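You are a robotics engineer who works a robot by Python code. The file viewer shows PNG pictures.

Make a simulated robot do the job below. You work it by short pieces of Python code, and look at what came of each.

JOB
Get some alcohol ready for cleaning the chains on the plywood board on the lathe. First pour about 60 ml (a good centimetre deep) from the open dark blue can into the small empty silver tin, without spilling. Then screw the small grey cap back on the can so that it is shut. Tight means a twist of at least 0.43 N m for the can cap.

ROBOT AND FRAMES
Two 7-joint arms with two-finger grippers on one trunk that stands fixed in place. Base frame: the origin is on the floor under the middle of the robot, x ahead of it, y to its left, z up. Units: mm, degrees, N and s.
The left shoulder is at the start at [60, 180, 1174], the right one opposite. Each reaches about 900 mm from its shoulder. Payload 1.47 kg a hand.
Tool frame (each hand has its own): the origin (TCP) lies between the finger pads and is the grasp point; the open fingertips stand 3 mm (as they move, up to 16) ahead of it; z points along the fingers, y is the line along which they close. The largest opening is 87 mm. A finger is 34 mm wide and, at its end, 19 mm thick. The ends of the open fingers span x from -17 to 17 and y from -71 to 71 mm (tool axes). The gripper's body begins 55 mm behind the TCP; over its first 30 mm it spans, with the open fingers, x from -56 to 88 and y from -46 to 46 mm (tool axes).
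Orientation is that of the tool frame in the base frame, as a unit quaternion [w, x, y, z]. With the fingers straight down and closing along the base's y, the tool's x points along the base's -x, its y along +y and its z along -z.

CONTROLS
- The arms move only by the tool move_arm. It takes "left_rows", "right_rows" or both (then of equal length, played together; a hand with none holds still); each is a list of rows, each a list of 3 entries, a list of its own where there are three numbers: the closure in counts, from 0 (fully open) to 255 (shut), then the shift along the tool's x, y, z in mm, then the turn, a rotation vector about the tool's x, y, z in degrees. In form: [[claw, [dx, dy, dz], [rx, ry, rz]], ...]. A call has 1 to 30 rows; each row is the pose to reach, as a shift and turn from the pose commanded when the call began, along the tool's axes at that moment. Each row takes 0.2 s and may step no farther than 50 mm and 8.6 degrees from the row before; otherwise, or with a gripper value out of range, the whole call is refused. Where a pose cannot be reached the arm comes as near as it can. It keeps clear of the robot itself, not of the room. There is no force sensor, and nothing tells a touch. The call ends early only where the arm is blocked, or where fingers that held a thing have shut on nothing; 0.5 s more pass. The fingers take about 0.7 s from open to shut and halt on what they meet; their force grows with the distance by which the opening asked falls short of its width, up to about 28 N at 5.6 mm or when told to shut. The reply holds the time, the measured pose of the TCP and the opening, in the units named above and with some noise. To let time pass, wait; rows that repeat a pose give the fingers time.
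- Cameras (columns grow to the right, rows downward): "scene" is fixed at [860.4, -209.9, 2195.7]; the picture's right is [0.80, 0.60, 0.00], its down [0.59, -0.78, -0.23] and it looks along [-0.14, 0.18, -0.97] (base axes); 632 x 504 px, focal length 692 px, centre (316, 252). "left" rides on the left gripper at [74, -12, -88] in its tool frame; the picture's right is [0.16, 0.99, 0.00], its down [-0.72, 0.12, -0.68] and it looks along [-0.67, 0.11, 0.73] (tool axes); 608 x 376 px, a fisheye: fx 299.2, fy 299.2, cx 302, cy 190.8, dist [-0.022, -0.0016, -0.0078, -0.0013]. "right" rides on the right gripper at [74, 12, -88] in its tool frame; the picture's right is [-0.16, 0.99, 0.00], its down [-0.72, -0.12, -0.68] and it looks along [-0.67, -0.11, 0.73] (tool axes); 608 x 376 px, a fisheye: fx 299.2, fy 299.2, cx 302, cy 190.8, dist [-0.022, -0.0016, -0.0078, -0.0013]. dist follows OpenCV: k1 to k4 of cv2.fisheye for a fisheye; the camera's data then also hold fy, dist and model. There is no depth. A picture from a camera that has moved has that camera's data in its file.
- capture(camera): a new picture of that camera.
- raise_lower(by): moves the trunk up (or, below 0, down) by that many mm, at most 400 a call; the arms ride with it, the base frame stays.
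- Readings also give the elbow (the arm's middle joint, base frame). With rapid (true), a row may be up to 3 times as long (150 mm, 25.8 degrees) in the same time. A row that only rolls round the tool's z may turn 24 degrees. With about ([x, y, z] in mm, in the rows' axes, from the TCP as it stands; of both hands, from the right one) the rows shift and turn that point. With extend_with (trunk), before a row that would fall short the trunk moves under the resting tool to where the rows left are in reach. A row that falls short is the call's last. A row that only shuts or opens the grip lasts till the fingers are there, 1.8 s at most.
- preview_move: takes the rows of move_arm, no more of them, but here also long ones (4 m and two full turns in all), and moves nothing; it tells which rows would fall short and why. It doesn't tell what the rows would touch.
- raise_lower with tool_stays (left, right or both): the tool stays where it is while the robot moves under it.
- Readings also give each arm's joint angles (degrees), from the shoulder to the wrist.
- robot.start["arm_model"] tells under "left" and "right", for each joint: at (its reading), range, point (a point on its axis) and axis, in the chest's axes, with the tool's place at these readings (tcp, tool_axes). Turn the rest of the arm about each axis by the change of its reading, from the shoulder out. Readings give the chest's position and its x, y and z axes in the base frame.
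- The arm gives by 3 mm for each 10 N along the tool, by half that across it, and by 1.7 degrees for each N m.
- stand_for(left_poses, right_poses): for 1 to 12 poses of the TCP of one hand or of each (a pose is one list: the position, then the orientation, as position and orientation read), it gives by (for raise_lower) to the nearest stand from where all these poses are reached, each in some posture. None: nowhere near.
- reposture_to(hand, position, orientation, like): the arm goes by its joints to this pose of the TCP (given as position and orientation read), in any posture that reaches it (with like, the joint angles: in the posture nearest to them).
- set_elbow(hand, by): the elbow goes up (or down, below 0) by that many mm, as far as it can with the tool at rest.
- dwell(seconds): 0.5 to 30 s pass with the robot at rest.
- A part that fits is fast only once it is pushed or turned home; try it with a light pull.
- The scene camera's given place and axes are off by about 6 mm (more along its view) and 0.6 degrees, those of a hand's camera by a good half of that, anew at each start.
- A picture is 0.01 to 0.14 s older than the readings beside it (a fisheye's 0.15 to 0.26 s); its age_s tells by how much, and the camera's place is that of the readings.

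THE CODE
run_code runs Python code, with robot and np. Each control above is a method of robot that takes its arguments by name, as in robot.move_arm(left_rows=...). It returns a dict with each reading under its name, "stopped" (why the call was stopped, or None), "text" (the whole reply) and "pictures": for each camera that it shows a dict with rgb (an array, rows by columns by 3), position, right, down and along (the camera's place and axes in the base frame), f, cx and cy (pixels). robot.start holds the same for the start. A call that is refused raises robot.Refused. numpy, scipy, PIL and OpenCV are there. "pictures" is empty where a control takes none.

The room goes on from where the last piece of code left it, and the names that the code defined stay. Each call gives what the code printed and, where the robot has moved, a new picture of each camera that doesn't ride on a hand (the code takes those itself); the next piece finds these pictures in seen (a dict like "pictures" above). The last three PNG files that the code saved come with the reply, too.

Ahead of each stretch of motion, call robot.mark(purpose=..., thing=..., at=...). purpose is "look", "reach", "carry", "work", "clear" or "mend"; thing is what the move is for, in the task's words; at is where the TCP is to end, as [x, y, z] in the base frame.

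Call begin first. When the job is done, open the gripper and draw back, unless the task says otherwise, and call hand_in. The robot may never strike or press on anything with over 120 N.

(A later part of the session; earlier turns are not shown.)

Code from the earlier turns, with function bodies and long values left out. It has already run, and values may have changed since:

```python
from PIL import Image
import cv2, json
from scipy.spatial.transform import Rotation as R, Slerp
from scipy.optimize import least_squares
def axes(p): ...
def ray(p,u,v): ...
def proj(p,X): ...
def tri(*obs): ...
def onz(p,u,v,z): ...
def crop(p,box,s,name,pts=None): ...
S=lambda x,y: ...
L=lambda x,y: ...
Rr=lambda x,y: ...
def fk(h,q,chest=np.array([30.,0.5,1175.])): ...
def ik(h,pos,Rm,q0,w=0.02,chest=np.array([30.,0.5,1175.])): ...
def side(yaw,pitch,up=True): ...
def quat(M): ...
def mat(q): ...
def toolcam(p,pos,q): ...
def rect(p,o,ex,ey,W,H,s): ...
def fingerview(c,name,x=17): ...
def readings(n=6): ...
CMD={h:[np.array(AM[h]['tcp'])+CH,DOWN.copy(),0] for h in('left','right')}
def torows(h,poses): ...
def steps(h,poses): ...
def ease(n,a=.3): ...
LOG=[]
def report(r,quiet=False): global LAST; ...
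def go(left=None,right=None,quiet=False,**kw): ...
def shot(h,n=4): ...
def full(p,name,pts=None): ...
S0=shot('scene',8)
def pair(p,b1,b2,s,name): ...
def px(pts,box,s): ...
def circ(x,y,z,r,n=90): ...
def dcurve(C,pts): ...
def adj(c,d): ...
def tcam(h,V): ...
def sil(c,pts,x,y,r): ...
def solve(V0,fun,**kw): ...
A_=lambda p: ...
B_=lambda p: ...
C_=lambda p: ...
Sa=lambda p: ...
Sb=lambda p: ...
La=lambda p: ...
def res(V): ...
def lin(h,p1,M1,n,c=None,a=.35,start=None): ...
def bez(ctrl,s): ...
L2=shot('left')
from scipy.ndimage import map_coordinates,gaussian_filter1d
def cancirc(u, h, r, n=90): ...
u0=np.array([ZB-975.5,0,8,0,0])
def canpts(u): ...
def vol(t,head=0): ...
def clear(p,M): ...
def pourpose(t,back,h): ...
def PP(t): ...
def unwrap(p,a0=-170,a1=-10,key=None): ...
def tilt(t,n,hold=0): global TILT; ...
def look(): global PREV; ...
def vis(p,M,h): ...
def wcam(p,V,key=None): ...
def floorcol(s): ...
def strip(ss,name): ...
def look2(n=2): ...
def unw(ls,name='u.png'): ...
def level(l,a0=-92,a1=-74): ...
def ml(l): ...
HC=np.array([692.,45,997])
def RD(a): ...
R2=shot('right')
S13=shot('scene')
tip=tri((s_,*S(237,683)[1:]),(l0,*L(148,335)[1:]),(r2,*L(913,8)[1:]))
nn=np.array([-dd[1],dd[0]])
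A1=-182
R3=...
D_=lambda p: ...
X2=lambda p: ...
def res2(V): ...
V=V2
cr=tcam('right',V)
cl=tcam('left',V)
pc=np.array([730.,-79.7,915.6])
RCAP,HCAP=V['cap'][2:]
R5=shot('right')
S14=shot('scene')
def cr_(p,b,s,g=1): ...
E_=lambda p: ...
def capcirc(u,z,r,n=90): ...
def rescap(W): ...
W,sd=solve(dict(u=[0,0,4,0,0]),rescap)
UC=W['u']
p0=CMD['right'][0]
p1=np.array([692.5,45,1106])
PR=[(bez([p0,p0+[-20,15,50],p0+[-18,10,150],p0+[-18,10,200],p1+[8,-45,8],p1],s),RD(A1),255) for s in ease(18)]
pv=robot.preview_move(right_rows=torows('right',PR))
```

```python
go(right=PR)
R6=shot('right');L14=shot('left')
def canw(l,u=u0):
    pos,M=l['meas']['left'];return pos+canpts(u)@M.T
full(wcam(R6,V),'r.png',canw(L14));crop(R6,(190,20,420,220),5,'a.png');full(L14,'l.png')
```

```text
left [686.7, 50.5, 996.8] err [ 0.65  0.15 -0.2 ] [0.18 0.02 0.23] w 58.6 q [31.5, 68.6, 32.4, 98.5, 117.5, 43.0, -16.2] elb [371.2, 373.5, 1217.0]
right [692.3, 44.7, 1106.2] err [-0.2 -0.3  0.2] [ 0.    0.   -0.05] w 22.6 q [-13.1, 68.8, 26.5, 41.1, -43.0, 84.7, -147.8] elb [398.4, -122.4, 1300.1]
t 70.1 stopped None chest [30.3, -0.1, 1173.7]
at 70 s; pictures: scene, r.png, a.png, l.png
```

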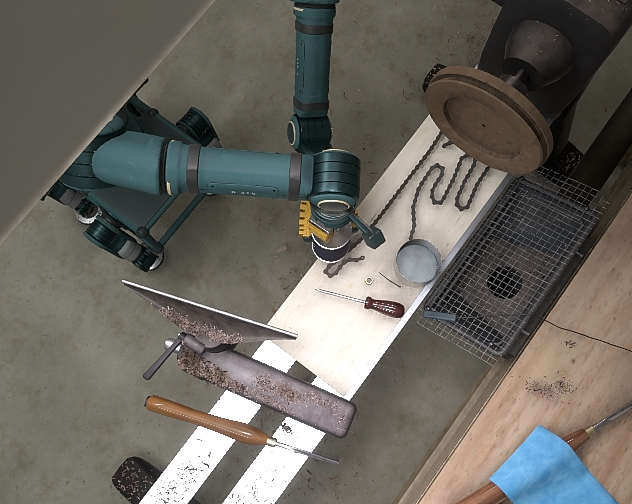

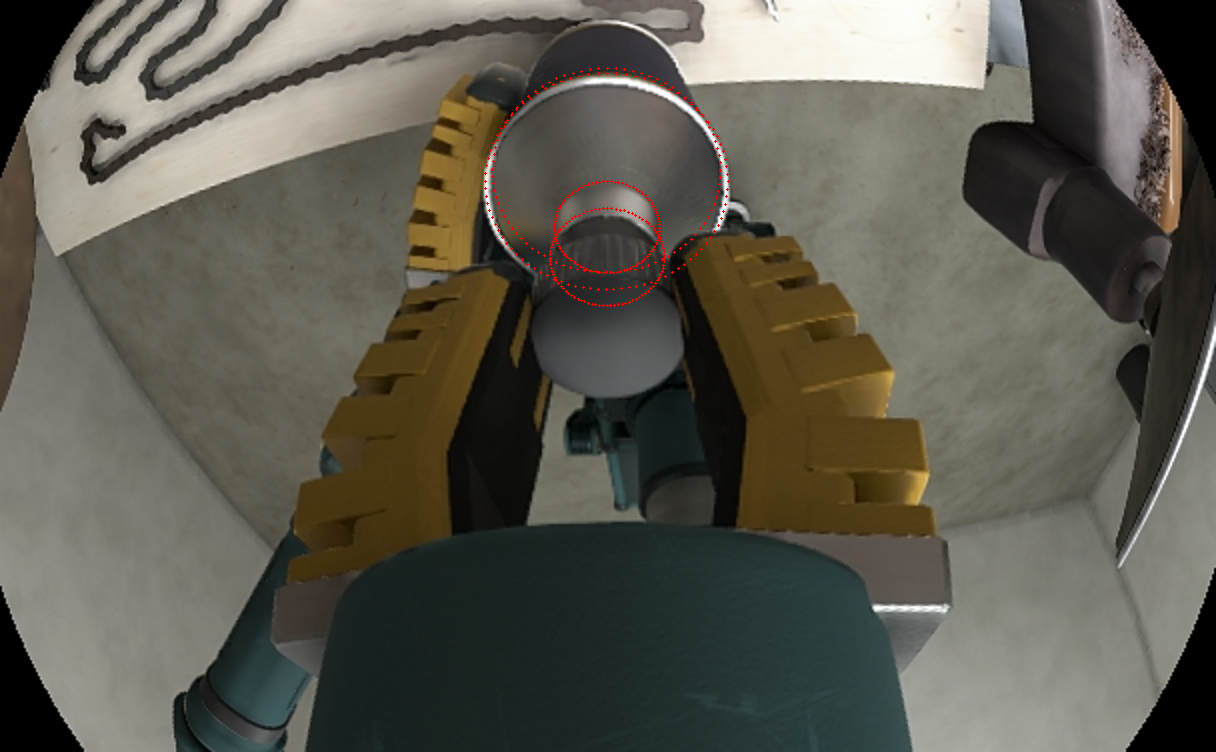

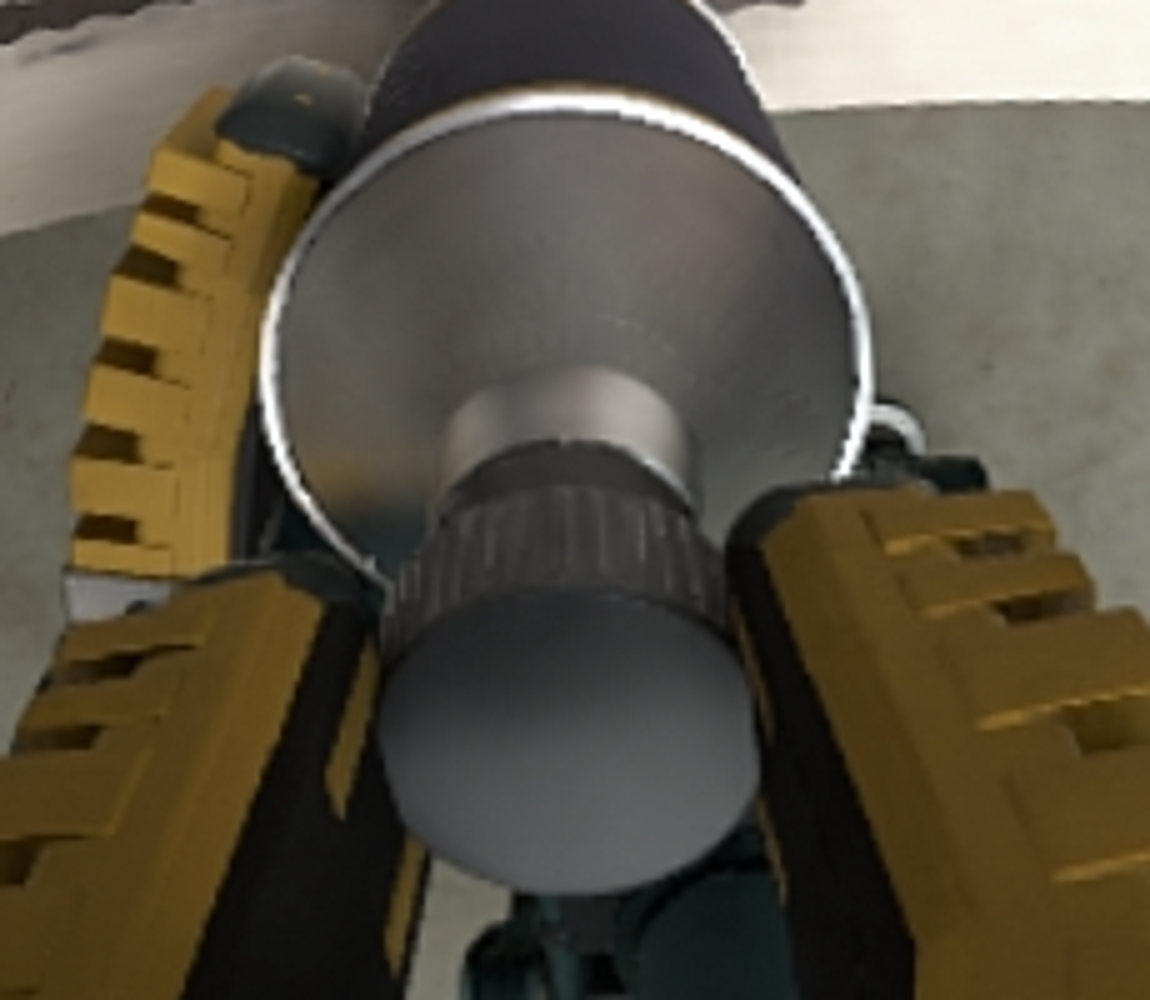

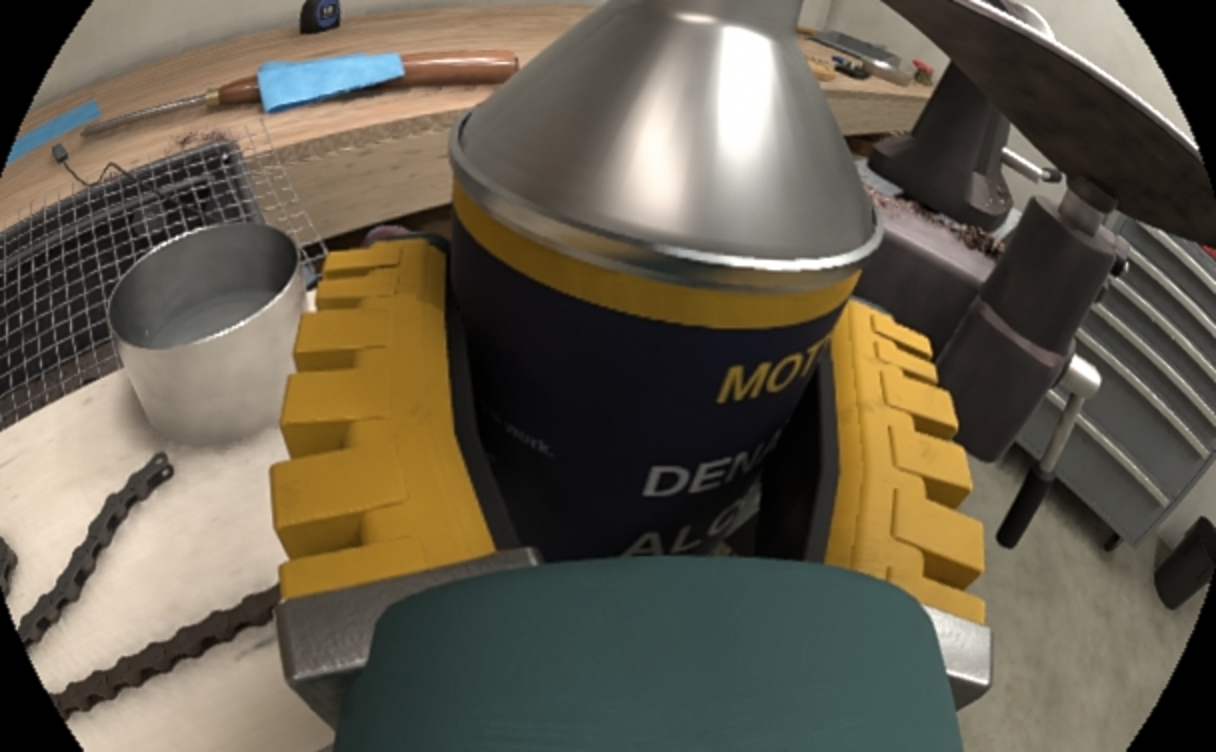

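```python
_,_,RC,H1,H2,H3,RN,HY1,HY0=V['can']
F_=lambda p:px(p,(190,20),5)
def ringpts(img,c,C,w=4,sel=None):
    q=proj(c,C);ctr=q.mean(0);g=img.astype(float).min(2);o=[]
    for i,a in enumerate(q[:-1]):
        if sel is not None and not sel(a):continue
        t=q[i+1]-a;n=np.array([t[1],-t[0]]);n/=np.linalg.norm(n);s=np.arange(-w,w,.1);pp=a+s[:,None]*n
        v=gaussian_filter1d(map_coordinates(g,[pp[:,1],pp[:,0]],order=3),9,mode='nearest')
        if v.max()>170:o.append(pp[v.argmax()])
    return np.array(o)
un=np.array([0,0,32.,0,0]);rp=ringpts(R6['rgb'],cr,capcirc(un,H3-H1,RC),sel=lambda a:a[1]<(130 if a[0]<300 else 112));print(len(rp))
def resneck(W):
    u=W['u']
    return dict(rim=dcurve(proj(cr,capcirc(u,H3-H1,W['r'][0])),rp)/.6,r=(W['r']-RC-.2)/.4,
      nt=dcurve(proj(cr,capcirc(u,0,RN-.3)),F_([(443,500),(480,465),(562,440),(630,453),(675,487),(695,520)]))/.4,
      nb=dcurve(proj(cr,capcirc(u,H3-H2,RN)),F_([(470,400),(570,366),(620,373),(672,410)]))/.8,
      b=dcurve(proj(cr,capcirc(u,H3-1.5,RC+.3)),X2([(604,20),(570,30),(640,28),(672,53)]))/.5,p=u[3:]/.7,z=[(u[2]-32)/1.5])
W,sd=solve(dict(u=un,r=[RC]),resneck);print(W,sd);UN=W['u']
# can in left hand
def rescanL(W):
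    u=W['u']
    return dict(y=dcurve(proj(cl,cancirc(u,HY1,RC)),X2([(456,213),(490,252),(560,292),(650,320),(740,329),(810,321),(845,302)]))/.5,
      rim=dcurve(proj(cl,cancirc(u,H1,RC+.9)),X2([(448,145),(883,230)]))/.5,p=u[3:]/.4,n=dcurve(proj(cl,cancirc(u,H2,RN)),X2([(700,17),(790,42)]))/1.5)
W,sd=solve(dict(u=u0),rescanL);print(W,sd);UL=W['u']
pos,M=L14['meas']['left'];nk=pos+M@cancirc(UL,H3,0)[0];pr,Mr=R6['meas']['right'];print('neck via left',nk,'via right',pr+Mr@UN[:3],'cap bottom',pr+Mr@capcirc(UC,HCAP,0)[0])
crop({**cr,'rgb':R6['rgb']},(190,0,420,200),5,'a.png',np.vstack([capcirc(UN,0,RN),capcirc(UN,H3-H1,RC),capcirc(UC,0,RCAP),capcirc(UC,HCAP,RCAP)]))
```

```text
41
{'rim': 0.35, 'r': 0.34, 'nt': 0.55, 'nb': 0.94, 'b': 0.68, 'p': 0.2, 'z': 0.51}
{'u': array([-0.17, -0.68, 31.23, -0.15, -0.12]), 'r': array([35.01])} {'u': array([0.54, 0.14, 1.09, 0.15, 0.18]), 'r': array([0.22])}
{'y': 0.48, 'rim': 0.28, 'p': 0.22, 'n': 1.2}
{'u': array([-74.55,   0.01,   8.49,   0.03,   0.12])} {'u': array([0.25, 0.25, 0.31, 0.36, 0.3 ])}
neck via left [ 692.91   44.5  1074.48] via right [ 692.1    45.37 1074.97] cap bottom [ 691.58   44.77 1088.32]
at 70 s; pictures: a.png
```

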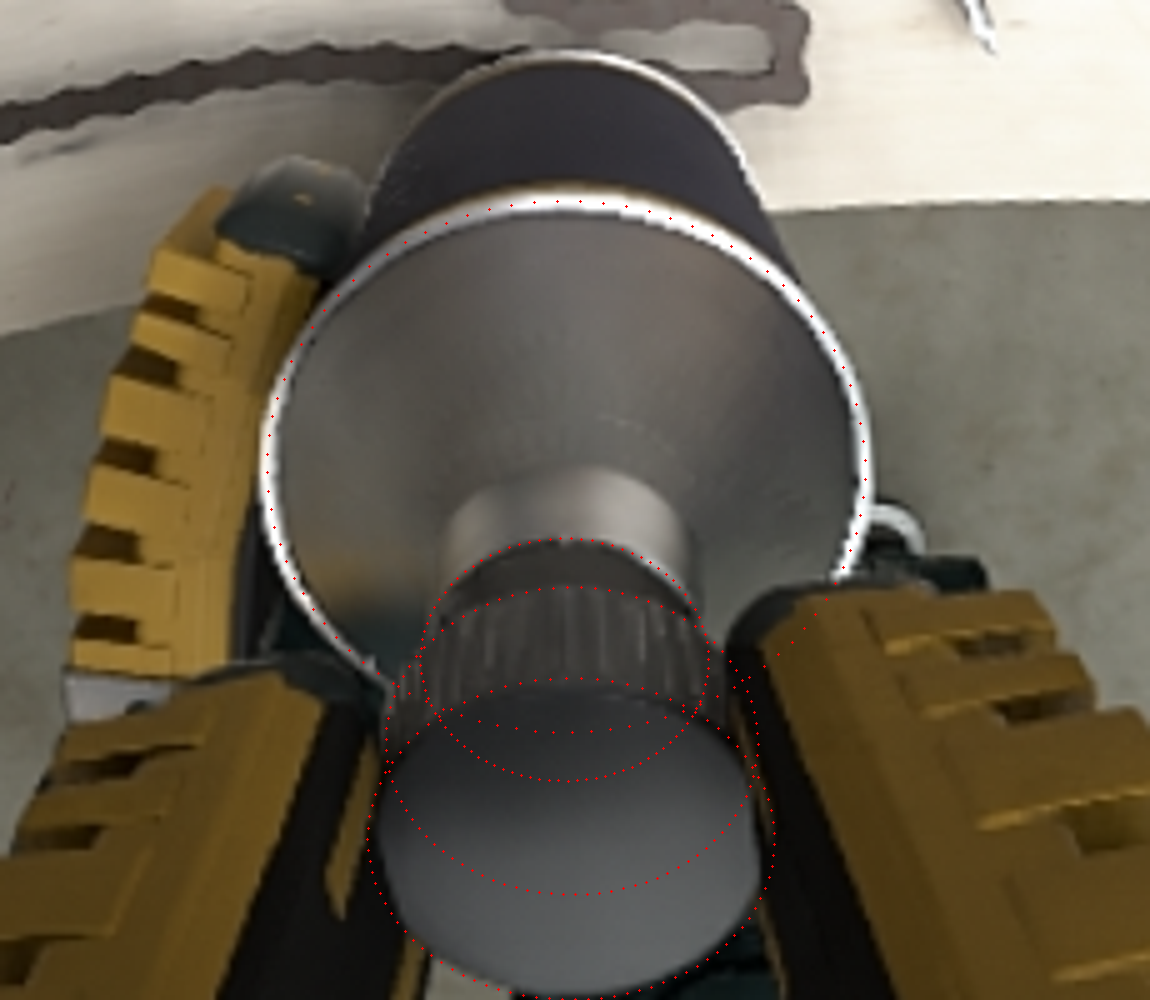

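```python
def neckfit(r,z0):
    u=np.array([0,0,z0,0,0.])
    for it in range(2):
        rp=ringpts(r['rgb'],cr,capcirc(u,H3-H1,RC),w=6,sel=lambda a:a[1]<(128 if a[0]<300 else 110))
        s=least_squares(lambda x:dcurve(proj(cr,capcirc(np.r_[x,0,0],H3-H1,35.0)),rp)/.3,u[:3],loss='cauchy');u[:3]=s.x
    return u[:3],len(rp),round(float(np.median(np.abs(s.fun))*.3),2)
print(neckfit(R6,31))
A2=-195;ps=np.array([692.8,45.3,1084.5])
robot.mark(purpose='carry',thing='small grey cap onto the can',at=ps.tolist())
go(right=lin('right',ps,RD(A2),8,a=.45))
R7=shot('right');L15=shot('left');print(neckfit(R7,11));crop(R7,(190,20,420,220),5,'a.png');crop(L15,(200,0,480,180),4,'l.png')
```

```text
(array([-0.31, -0.54, 31.01]), 41, 0.07)
left [686.6, 50.9, 996.7] err [ 0.55  0.55 -0.3 ] [ 0.   -0.    0.26] w 58.6 q [31.5, 68.7, 32.4, 98.5, 117.6, 43.1, -16.2] elb [371.2, 373.5, 1217.0]
right [691.7, 45.8, 1083.6] err [-1.1  0.5 -0.9] [-0.21 -0.14 -0.07] w 22.6 q [-11.9, 69.9, 27.6, 43.0, -44.7, 82.6, -159.6] elb [401.9, -129.4, 1290.3]
t 72.1 stopped None chest [30.2, -0.1, 1173.7]
(array([-0.56, -0.47,  9.26]), 31, 0.1)
at 72 s; pictures: scene, a.png, l.png
```

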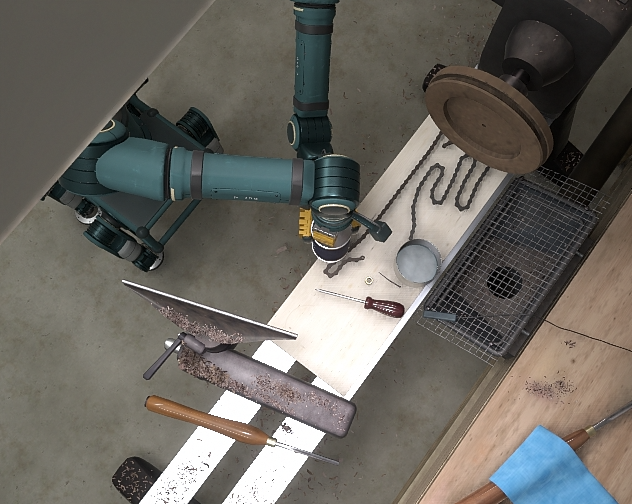

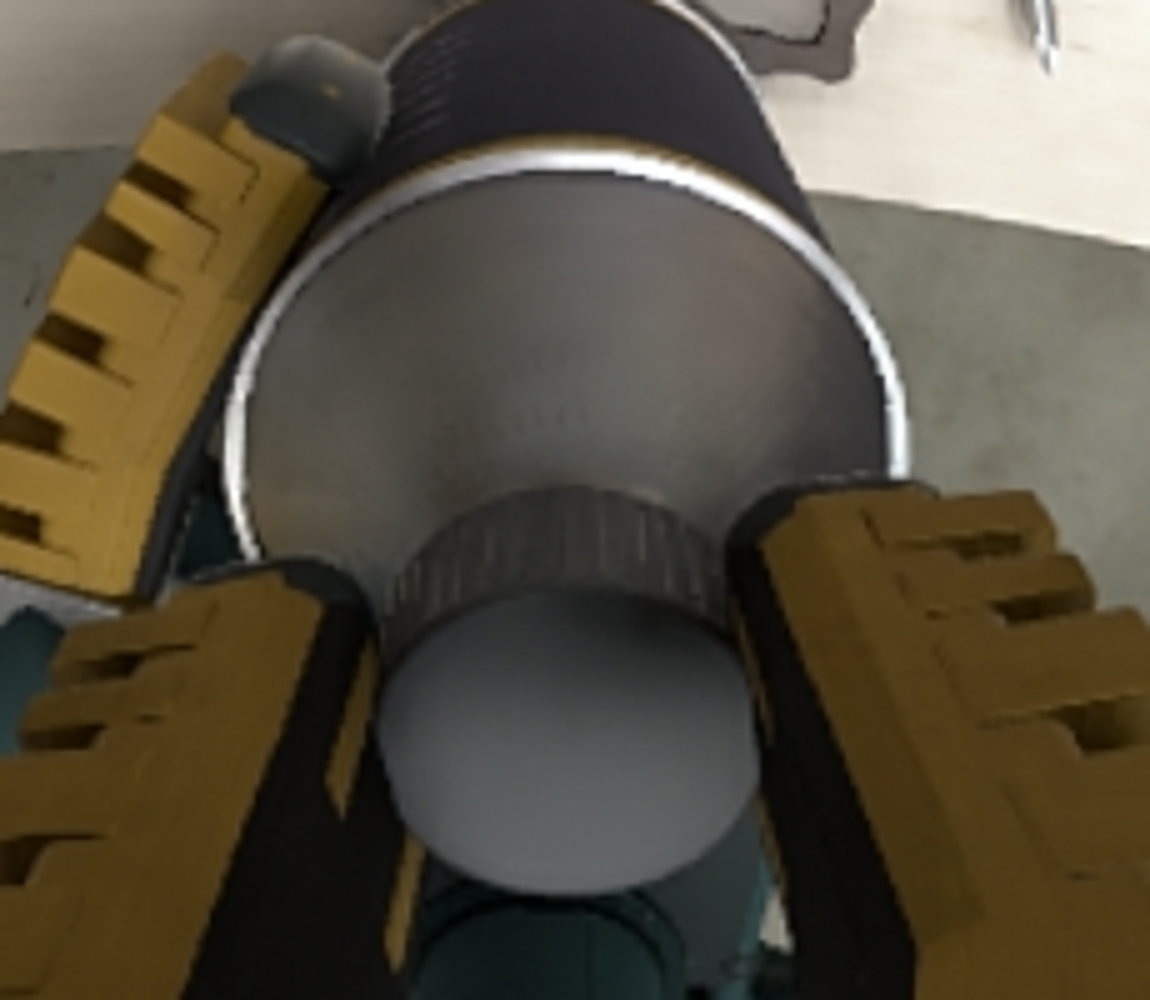

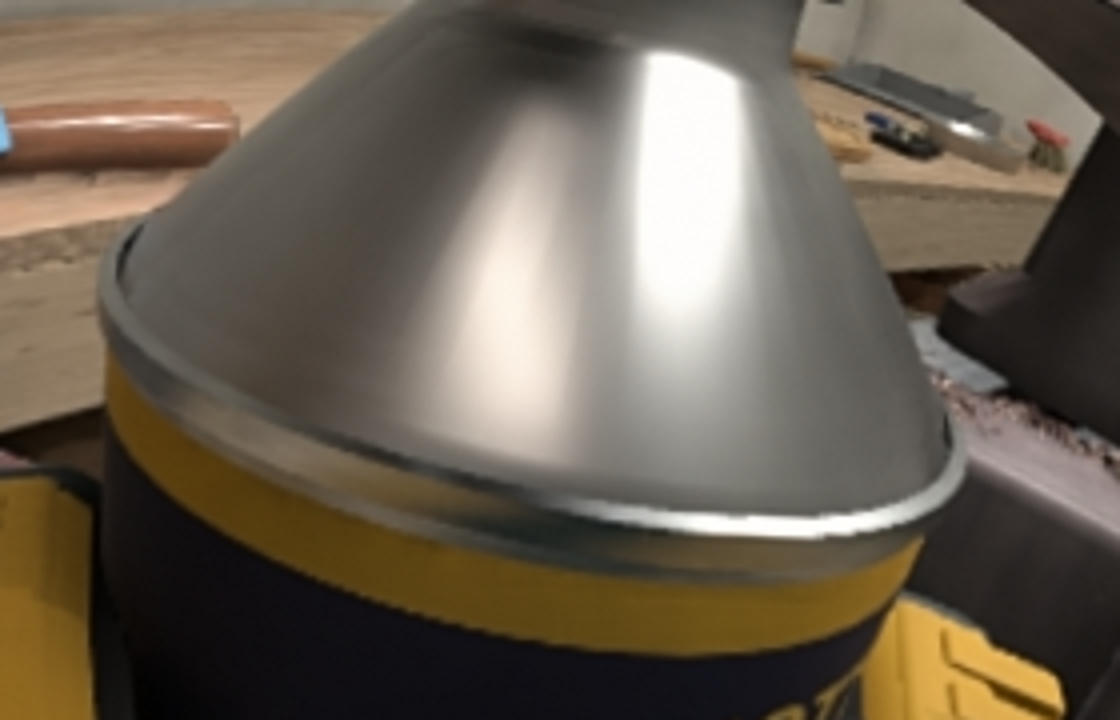

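```python
def shift(a,b,box):
    A=a['rgb'][box[1]:box[3],box[0]:box[2]].astype(np.float32).mean(2);m=14
    B=b['rgb'][box[1]-m:box[3]+m,box[0]-m:box[2]+m].astype(np.float32).mean(2)
    c=cv2.matchTemplate(B,A,cv2.TM_CCOEFF_NORMED);c=cv2.resize(c,None,fx=10,fy=10,interpolation=cv2.INTER_LANCZOS4);_,mx,_,l=cv2.minMaxLoc(c)
    return (np.array(l)+.5)/10-.5-m,round(mx,2)
def status(z0=8):
    r=shot('right');l=shot('left')
    try: print('neck',neckfit(r,z0))
    except Exception as e: print(e)
    print('can in left',shift(L14,l,(355,172,400,205)),'left bg',shift(L14,l,(110,20,200,60)),shift(L14,l,(450,60,530,150)),'cap ribs',shift(R7,r,(285,121,325,135)))
    crop(r,(190,20,420,220),5,'a.png');full(l,'l.png');return r,l
ps=np.array([692.8,45.3,1081.3])
robot.mark(purpose='work',thing='screw the small grey cap on the can',at=[692.8,45.3,1078])
go(right=lin('right',ps,RD(A2),3))
print('before',shift(L14,L15,(110,20,200,60)),shift(L14,L15,(450,60,530,150)))
R8,L16=status()
```

```text
left [686.3, 50.9, 994.6] err [ 0.25  0.55 -2.4 ] [0.1  0.05 0.16] w 58.3 q [31.5, 68.7, 32.3, 98.4, 117.6, 43.0, -16.2] elb [371.2, 373.5, 1217.0]
right [692.4, 44.7, 1082.6] err [-0.4 -0.6  1.3] [-0.21 -0.14 -0.07] w 22.6 q [-11.9, 70.0, 27.6, 43.1, -44.7, 82.5, -159.6] elb [401.9, -129.4, 1290.3]
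t 73.0 stopped None chest [30.2, -0.1, 1173.7]
before (array([ 0.35, -0.25]), 0.99) (array([0.25, 0.15]), 1.0)
neck (array([-0.55, -0.47,  9.1 ]), 31, 0.07)
can in left (array([ 0.05, -0.35]), 0.99) left bg (array([ 0.35, -1.05]), 1.0) (array([ 0.45, -0.25]), 0.99) cap ribs (array([0.05, 0.15]), 0.97)
at 73 s; pictures: scene, a.png, l.png
```

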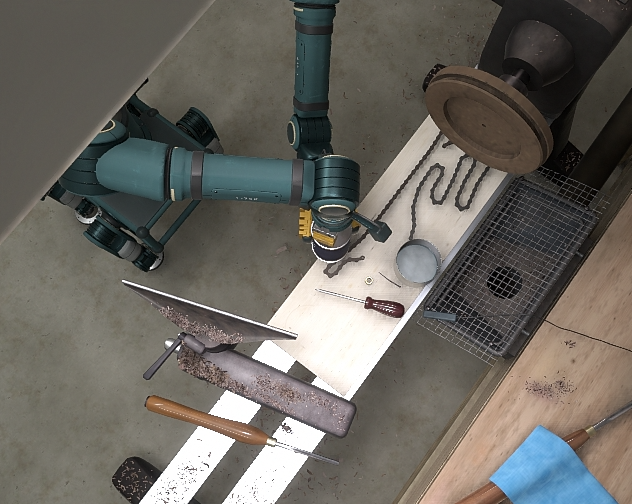

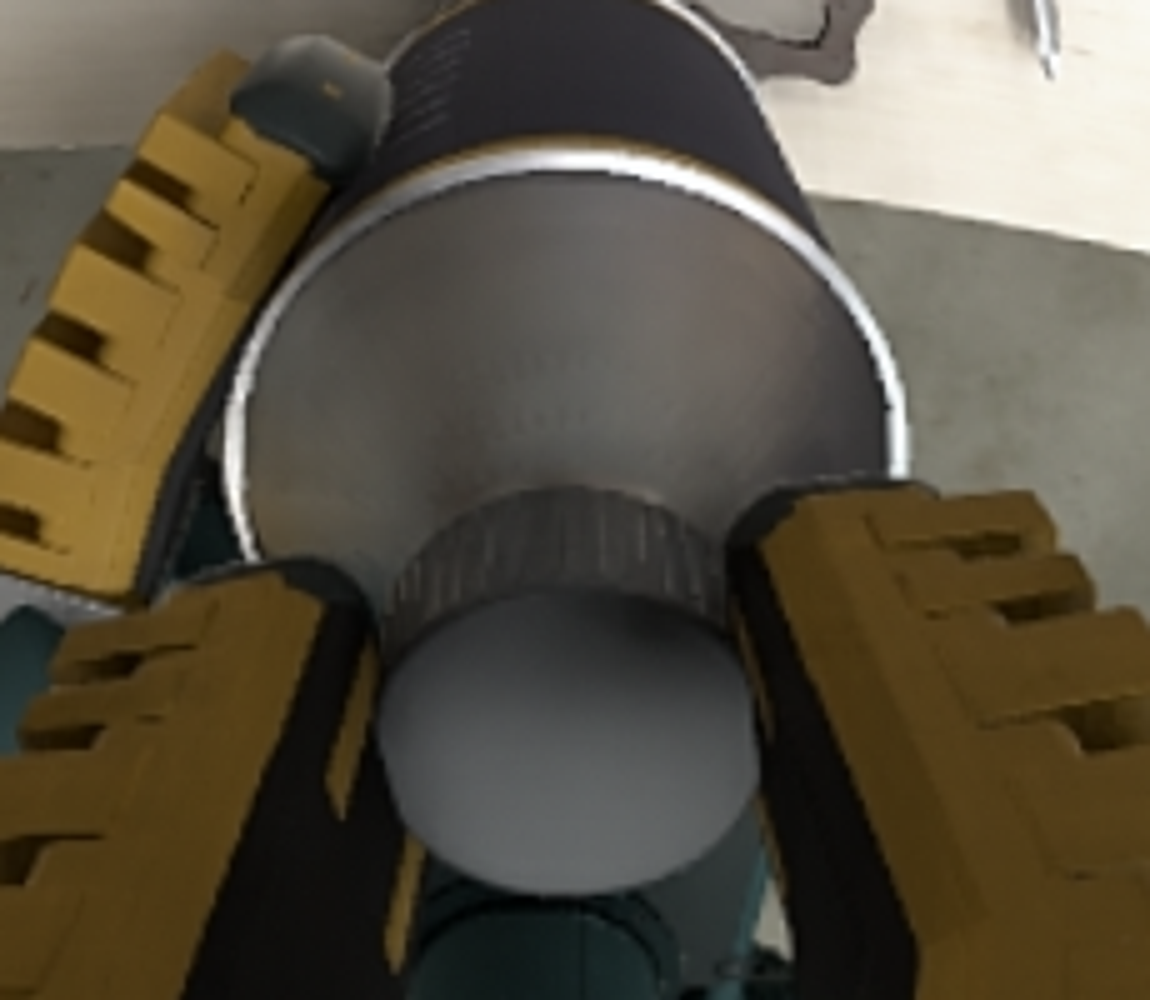

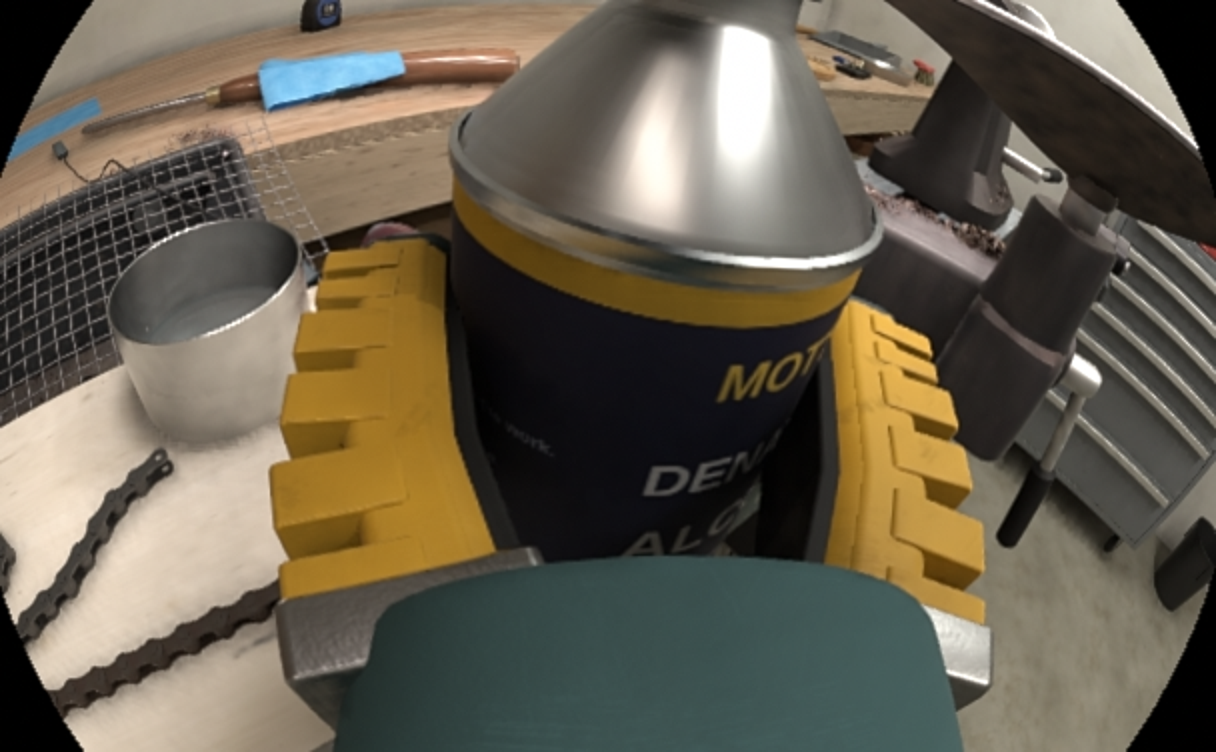

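```python
ANG=A2
def turn(d,dz,n,a=.25):
    global ANG
    p0=CMD['right'][0].copy();ss=ease(n,a)
    rows=[[255,[0,0,round(float(dz*s),3)],[0,0,round(float(d*s),3)]] for s in ss]
    r=robot.move_arm(right_rows=rows);ANG+=d;CMD['right']=[p0-[0,0,dz],RD(ANG),255];report(r)
try: turn(240,1.5,18)
except robot.Refused as e: print('refused',e)
R9,L17=status(7)
```

```text
left [686.5, 52.1, 995.6] err [ 0.45  1.75 -1.4 ] [-0.09  0.21  0.26] w 58.3 q [31.6, 68.7, 32.4, 98.4, 117.4, 43.1, -15.9] elb [371.2, 373.5, 1217.0]
right [693.1, 45.6, 1080.6] err [0.3 0.3 0.8] [0.04 0.11 0.08] w 23.1 q [-23.7, 68.2, -7.3, 43.0, -12.1, 76.5, 69.1] elb [383.2, -85.3, 1315.7]
t 76.9 stopped None chest [30.3, 0.0, 1174.2]
neck (array([0.88, 0.8 , 1.83]), 13, 0.18)
can in left (array([ 0.05, -0.45]), 0.99) left bg (array([-0.15, -0.85]), 1.0) (array([-0.45,  0.15]), 0.99) cap ribs (array([-14.35,  12.95]), 0.25)
at 77 s; pictures: scene, a.png, l.png
```

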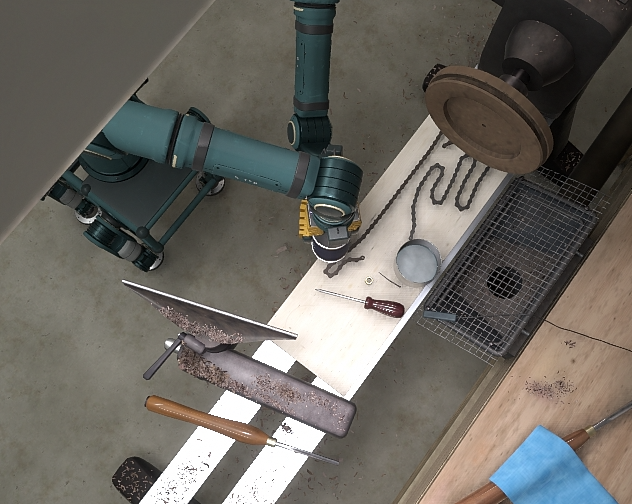

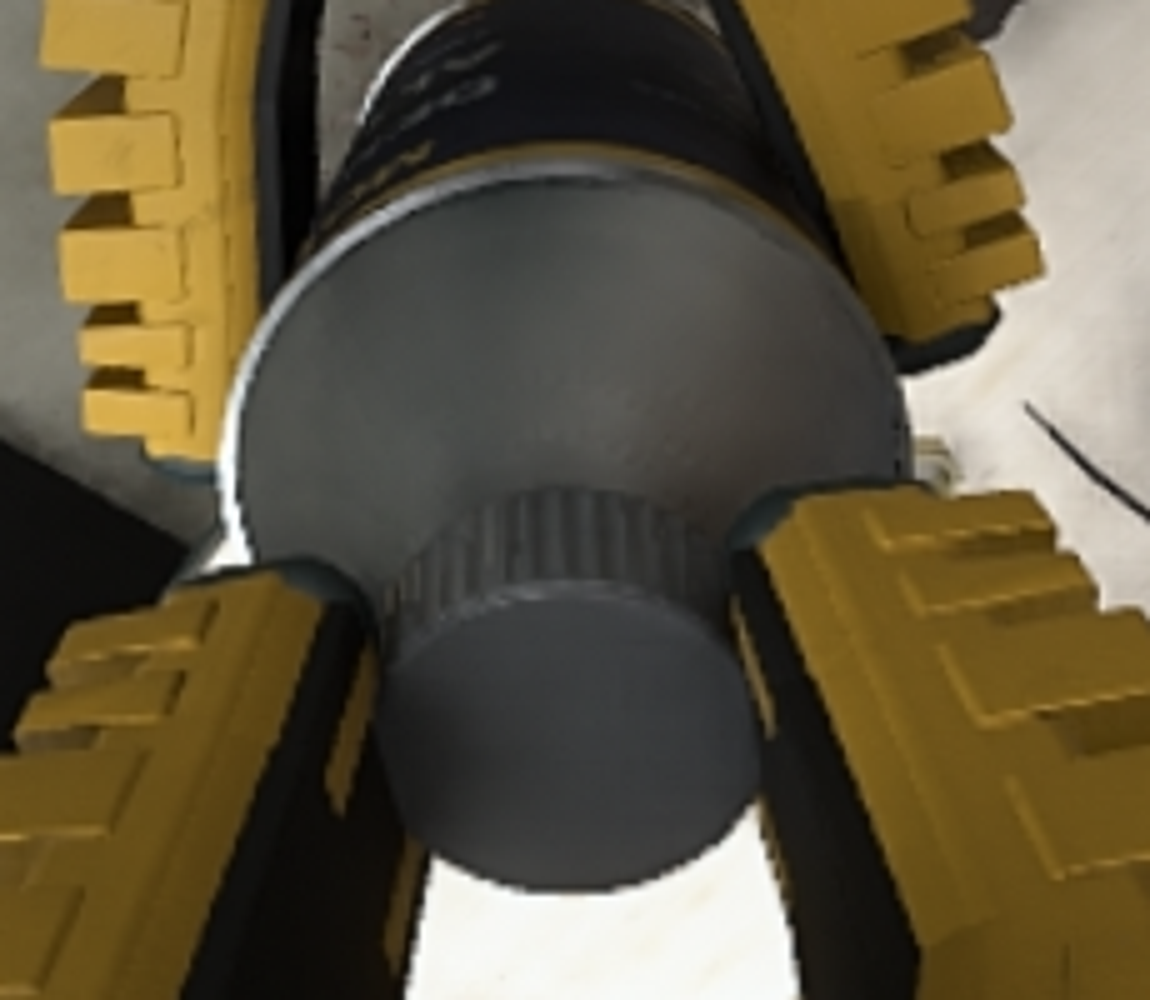

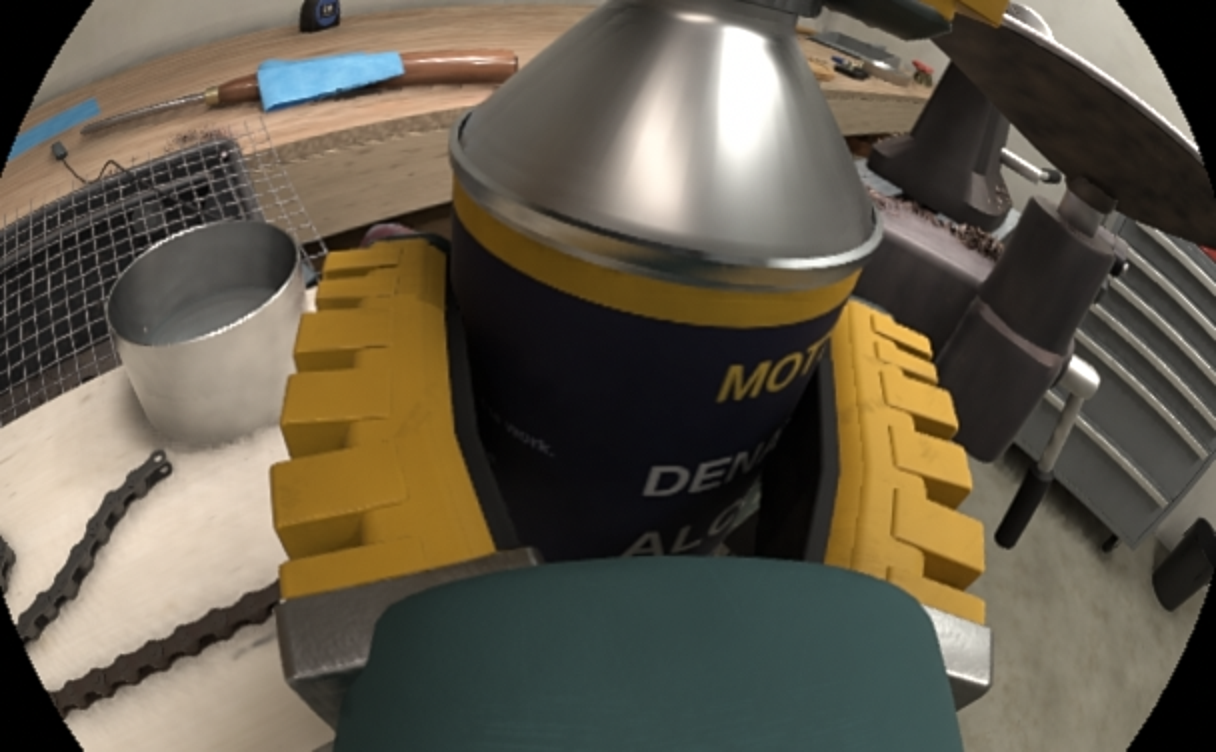

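```python
turn(45,0.2,6)
R10,L18=status(6.5);print(shift(R9,R10,(285,121,325,135)))
```

```text
left [684.1, 50.9, 995.0] err [-1.95  0.55 -2.  ] [ 0.3  -0.12 -0.46] w 51.3 q [31.7, 68.6, 32.2, 98.5, 116.3, 43.0, -15.5] elb [367.8, 372.9, 1214.5]
right [696.6, 43.0, 1080.6] err [ 3.8 -2.3  1. ] [-0.16 -0.65  0.32] w 22.8 q [-26.5, 68.5, -15.5, 43.4, -5.0, 75.2, 111.1] elb [380.1, -75.7, 1319.5]
t 79.2 stopped None chest [30.3, -0.1, 1174.2]
neck (array([-0.98,  2.71,  3.78]), 22, 0.13)
can in left (array([-14.35, -14.35]), 0.39) left bg (array([-1.95, -0.15]), 0.99) (array([-2.55, -2.45]), 0.99) cap ribs (array([-14.35,  14.35]), 0.42)
(array([12.35,  5.05]), 0.58)
at 79 s; pictures: scene, a.png, l.png
```

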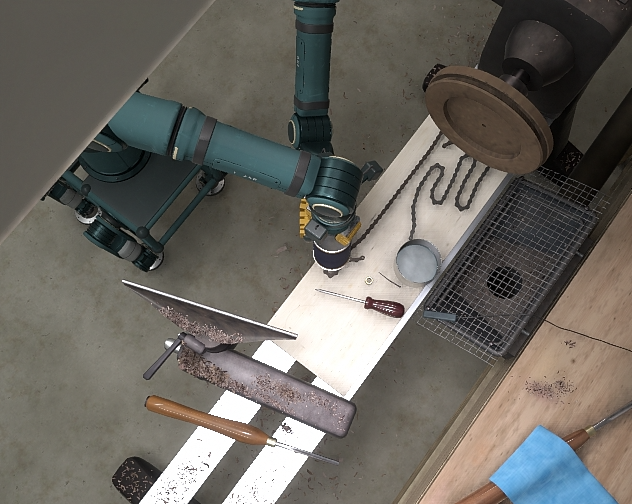

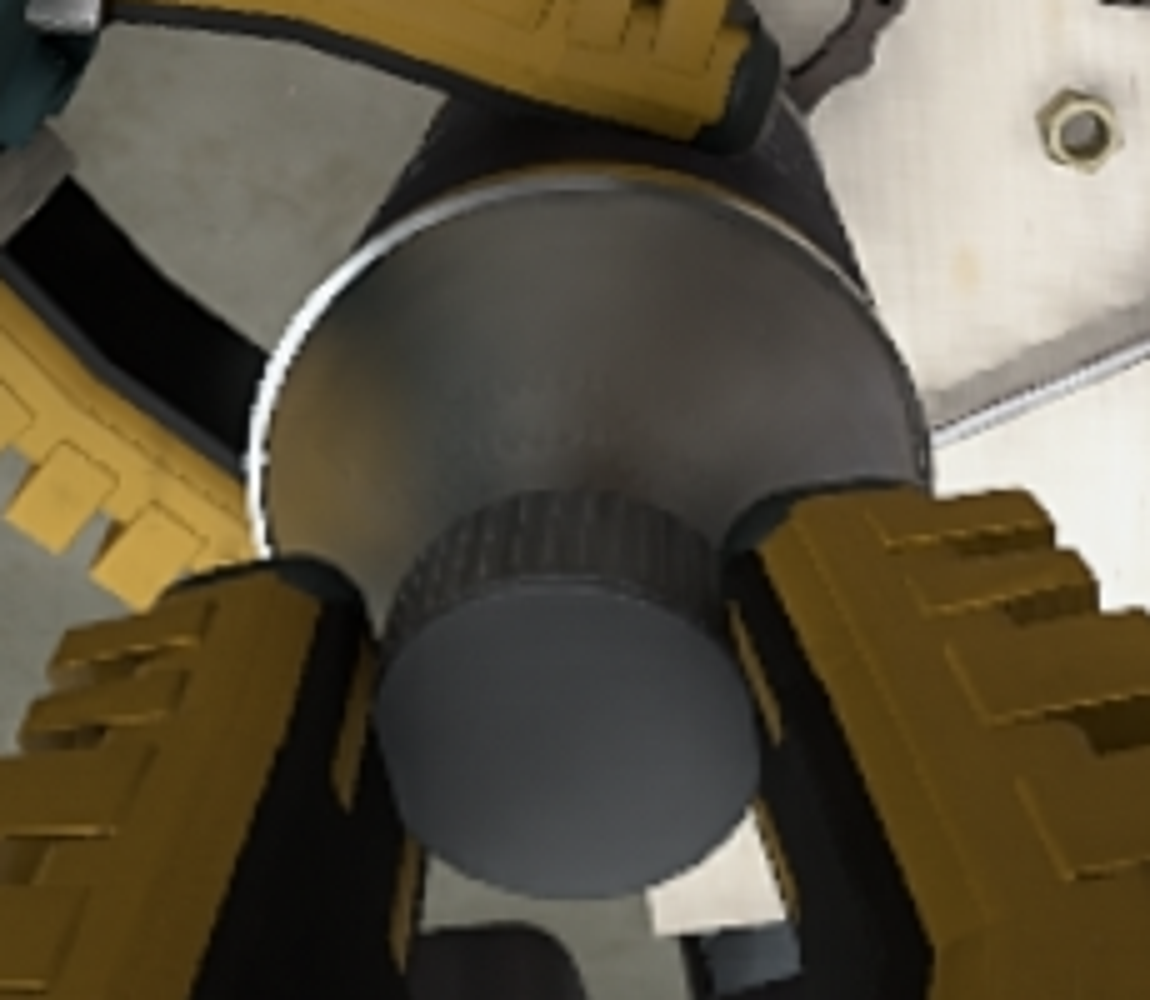

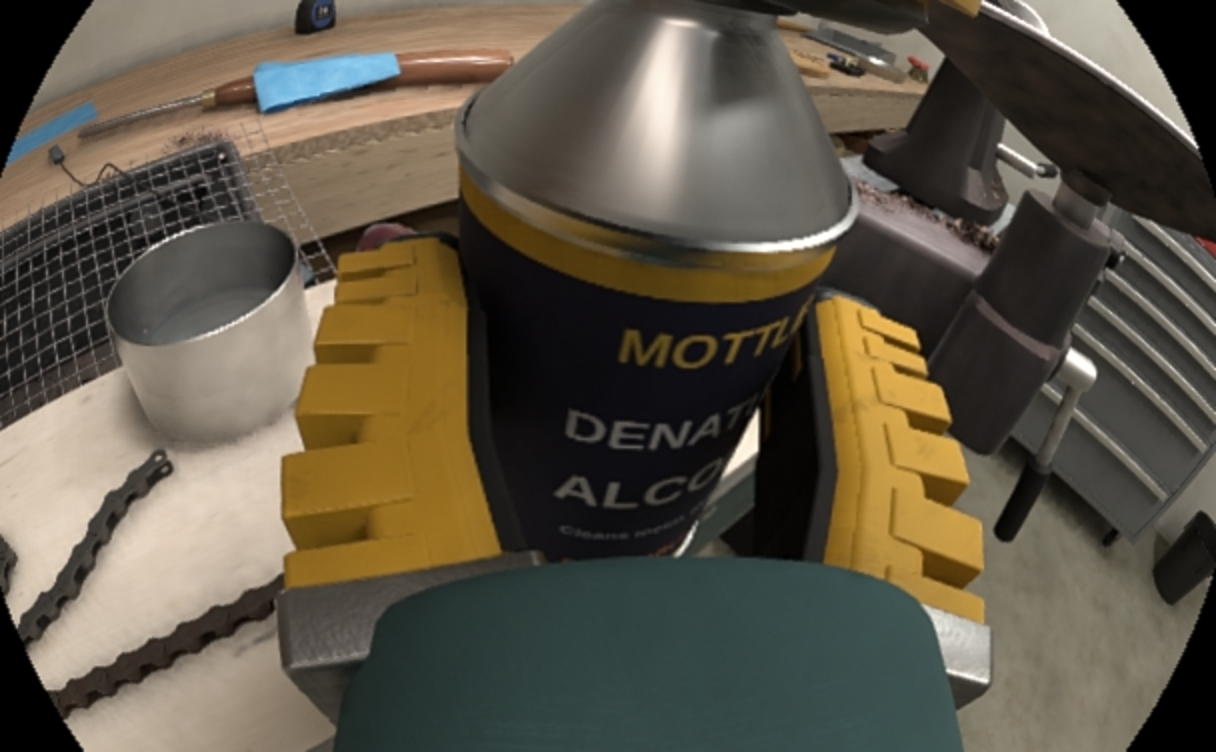

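```python
def bandpts(l,u,w=10):
    q=proj(cl,cancirc(u,HY1,RC,180));C=cancirc(u,HY1,RC,180);ctr=C.mean(0);a=l['rgb'].astype(float);g=a[...,0]-a[...,2];o=[]
    for i in range(180):
        nrm=(C[i]-ctr)/RC;v=cl['position']-C[i]
        if nrm@v/np.linalg.norm(v)<.25: continue
        t=q[i+1]-q[i];n=np.array([-t[1],t[0]]);n/=np.linalg.norm(n);n*=np.sign(n[1]);s=np.arange(-w,w,.1);pp=q[i]+s[:,None]*n
        d=gaussian_filter1d(map_coordinates(g,[pp[:,1],pp[:,0]],order=1),8,order=1,mode='nearest');o.append(pp[d.argmin()])
    return np.array(o)
def silL(u,pts):
    a=cancirc(u,0,0)[0];b=cancirc(u,100,0)[0];ax=(b-a)/100;o=[]
    for p in pts:
        c,d=ray(cl,*p);n=np.cross(ax,d);o.append(abs((c-a)@n)/np.linalg.norm(n)-RC)
    return np.array(o)
bp=X2([(466,192),(500,228),(560,265),(650,293),(730,302),(790,293),(825,273)])
def rc(W):
    u=W['u'];return dict(y=dcurve(proj(cl,cancirc(u,HY1,RC)),bp)/.7,rim=dcurve(proj(cl,cancirc(u,H1,RC+.9)),X2([(455,128),(859,203)]))/.5,
       b=dcurve(proj(cl,cancirc(u,.5,RC+.5)),X2([(697,535),(682,557)]))/.5,p=u[3:]/5)
W,sd=solve(dict(u=UL+[0,0,10,0,0]),rc);bp=bandpts(L18,W['u'],5);W,sd=solve(W,rc);print(W,sd);UL2=W['u']
full({**cl,'rgb':L18['rgb']},'l.png',np.vstack([canpts(UL2),cancirc(UL2,0,RC)]))
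pos,M=L18['meas']['left'];print('top',pos+M@cancirc(UL2,H3,0)[0],'bottom',pos+M@cancirc(UL2,0,0)[0])
full(wcam(R10,V),'r.png',pos+np.vstack([canpts(UL2),cancirc(UL2,0,RC)])@M.T)
def labelang(u,p):
    c,d=ray(cl,*p);Q=R.from_rotvec(np.radians([0,u[3],u[4]])).as_matrix();c=(c-[0,u[1],u[2]])@Q;d=d@Q
    t=min(np.roots([d[1:]@d[1:],2*c[1:]@d[1:],c[1:]@c[1:]-RC**2]));X=c+t*d;return np.degrees(np.arctan2(X[1],-X[2])),X[0]-u[0]
print(labelang(UL,X2([(718,402)])[0]),labelang(UL2,X2([(620,361)])[0]))
for t,c,r,e in LOG[-8:]:print(t,e['left'],e['right'])
```

```text
{'y': 1.23, 'rim': 2.46, 'b': 2.29, 'p': 0.52}
{'y': 0.21, 'rim': 0.18, 'b': 0.8, 'p': 0.7}
{'u': array([-74.41,  -0.03,  20.35,   4.83,  -1.14])} {'u': array([0.31, 0.18, 0.28, 0.37, 0.22])}
top [ 695.18   42.35 1072.53] bottom [702.91  32.25 920.81]
(np.float64(13.425507226256919), np.float64(90.70615795281223)) (np.float64(-7.560046204890532), np.float64(90.37121992580072))
60.4 (array([ 0.65,  0.15, -0.2 ]), array([0.18, 0.02, 0.23])) (array([0.8, 1.3, 0.4]), array([-0.23,  0.11, -0.17]))
63.6 (array([0.25, 0.15, 0.  ]), array([ 0.15, -0.06,  0.26])) (array([0.2, 0.4, 2.9]), array([-0.11, -0.  ,  0.06]))
66.1 (array([ 0.75,  0.15, -0.3 ]), array([ 0.15, -0.06,  0.26])) (array([-0.3, -0.6, -1.9]), array([ 0.  ,  0.  , -0.05]))
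70.1 (array([ 0.65,  0.15, -0.2 ]), array([0.18, 0.02, 0.23])) (array([-0.2, -0.3,  0.2]), array([ 0.  ,  0.  , -0.05]))
72.1 (array([ 0.55,  0.55, -0.3 ]), array([ 0.  , -0.  ,  0.26])) (array([-1.1,  0.5, -0.9]), array([-0.21, -0.14, -0.07]))
73.0 (array([ 0.25,  0.55, -2.4 ]), array([0.1 , 0.05, 0.16])) (array([-0.4, -0.6,  1.3]), array([-0.21, -0.14, -0.07]))
76.9 (array([ 0.45,  1.75, -1.4 ]), array([-0.09,  0.21,  0.26])) (array([0.3, 0.3, 0.8]), array([0.04, 0.11, 0.08]))
79.2 (array([-1.95,  0.55, -2.  ]), array([ 0.3 , -0.12, -0.46])) (array([ 3.8, -2.3,  1. ]), array([-0.16, -0.65,  0.32]))
at 79 s; pictures: l.png, r.png
```

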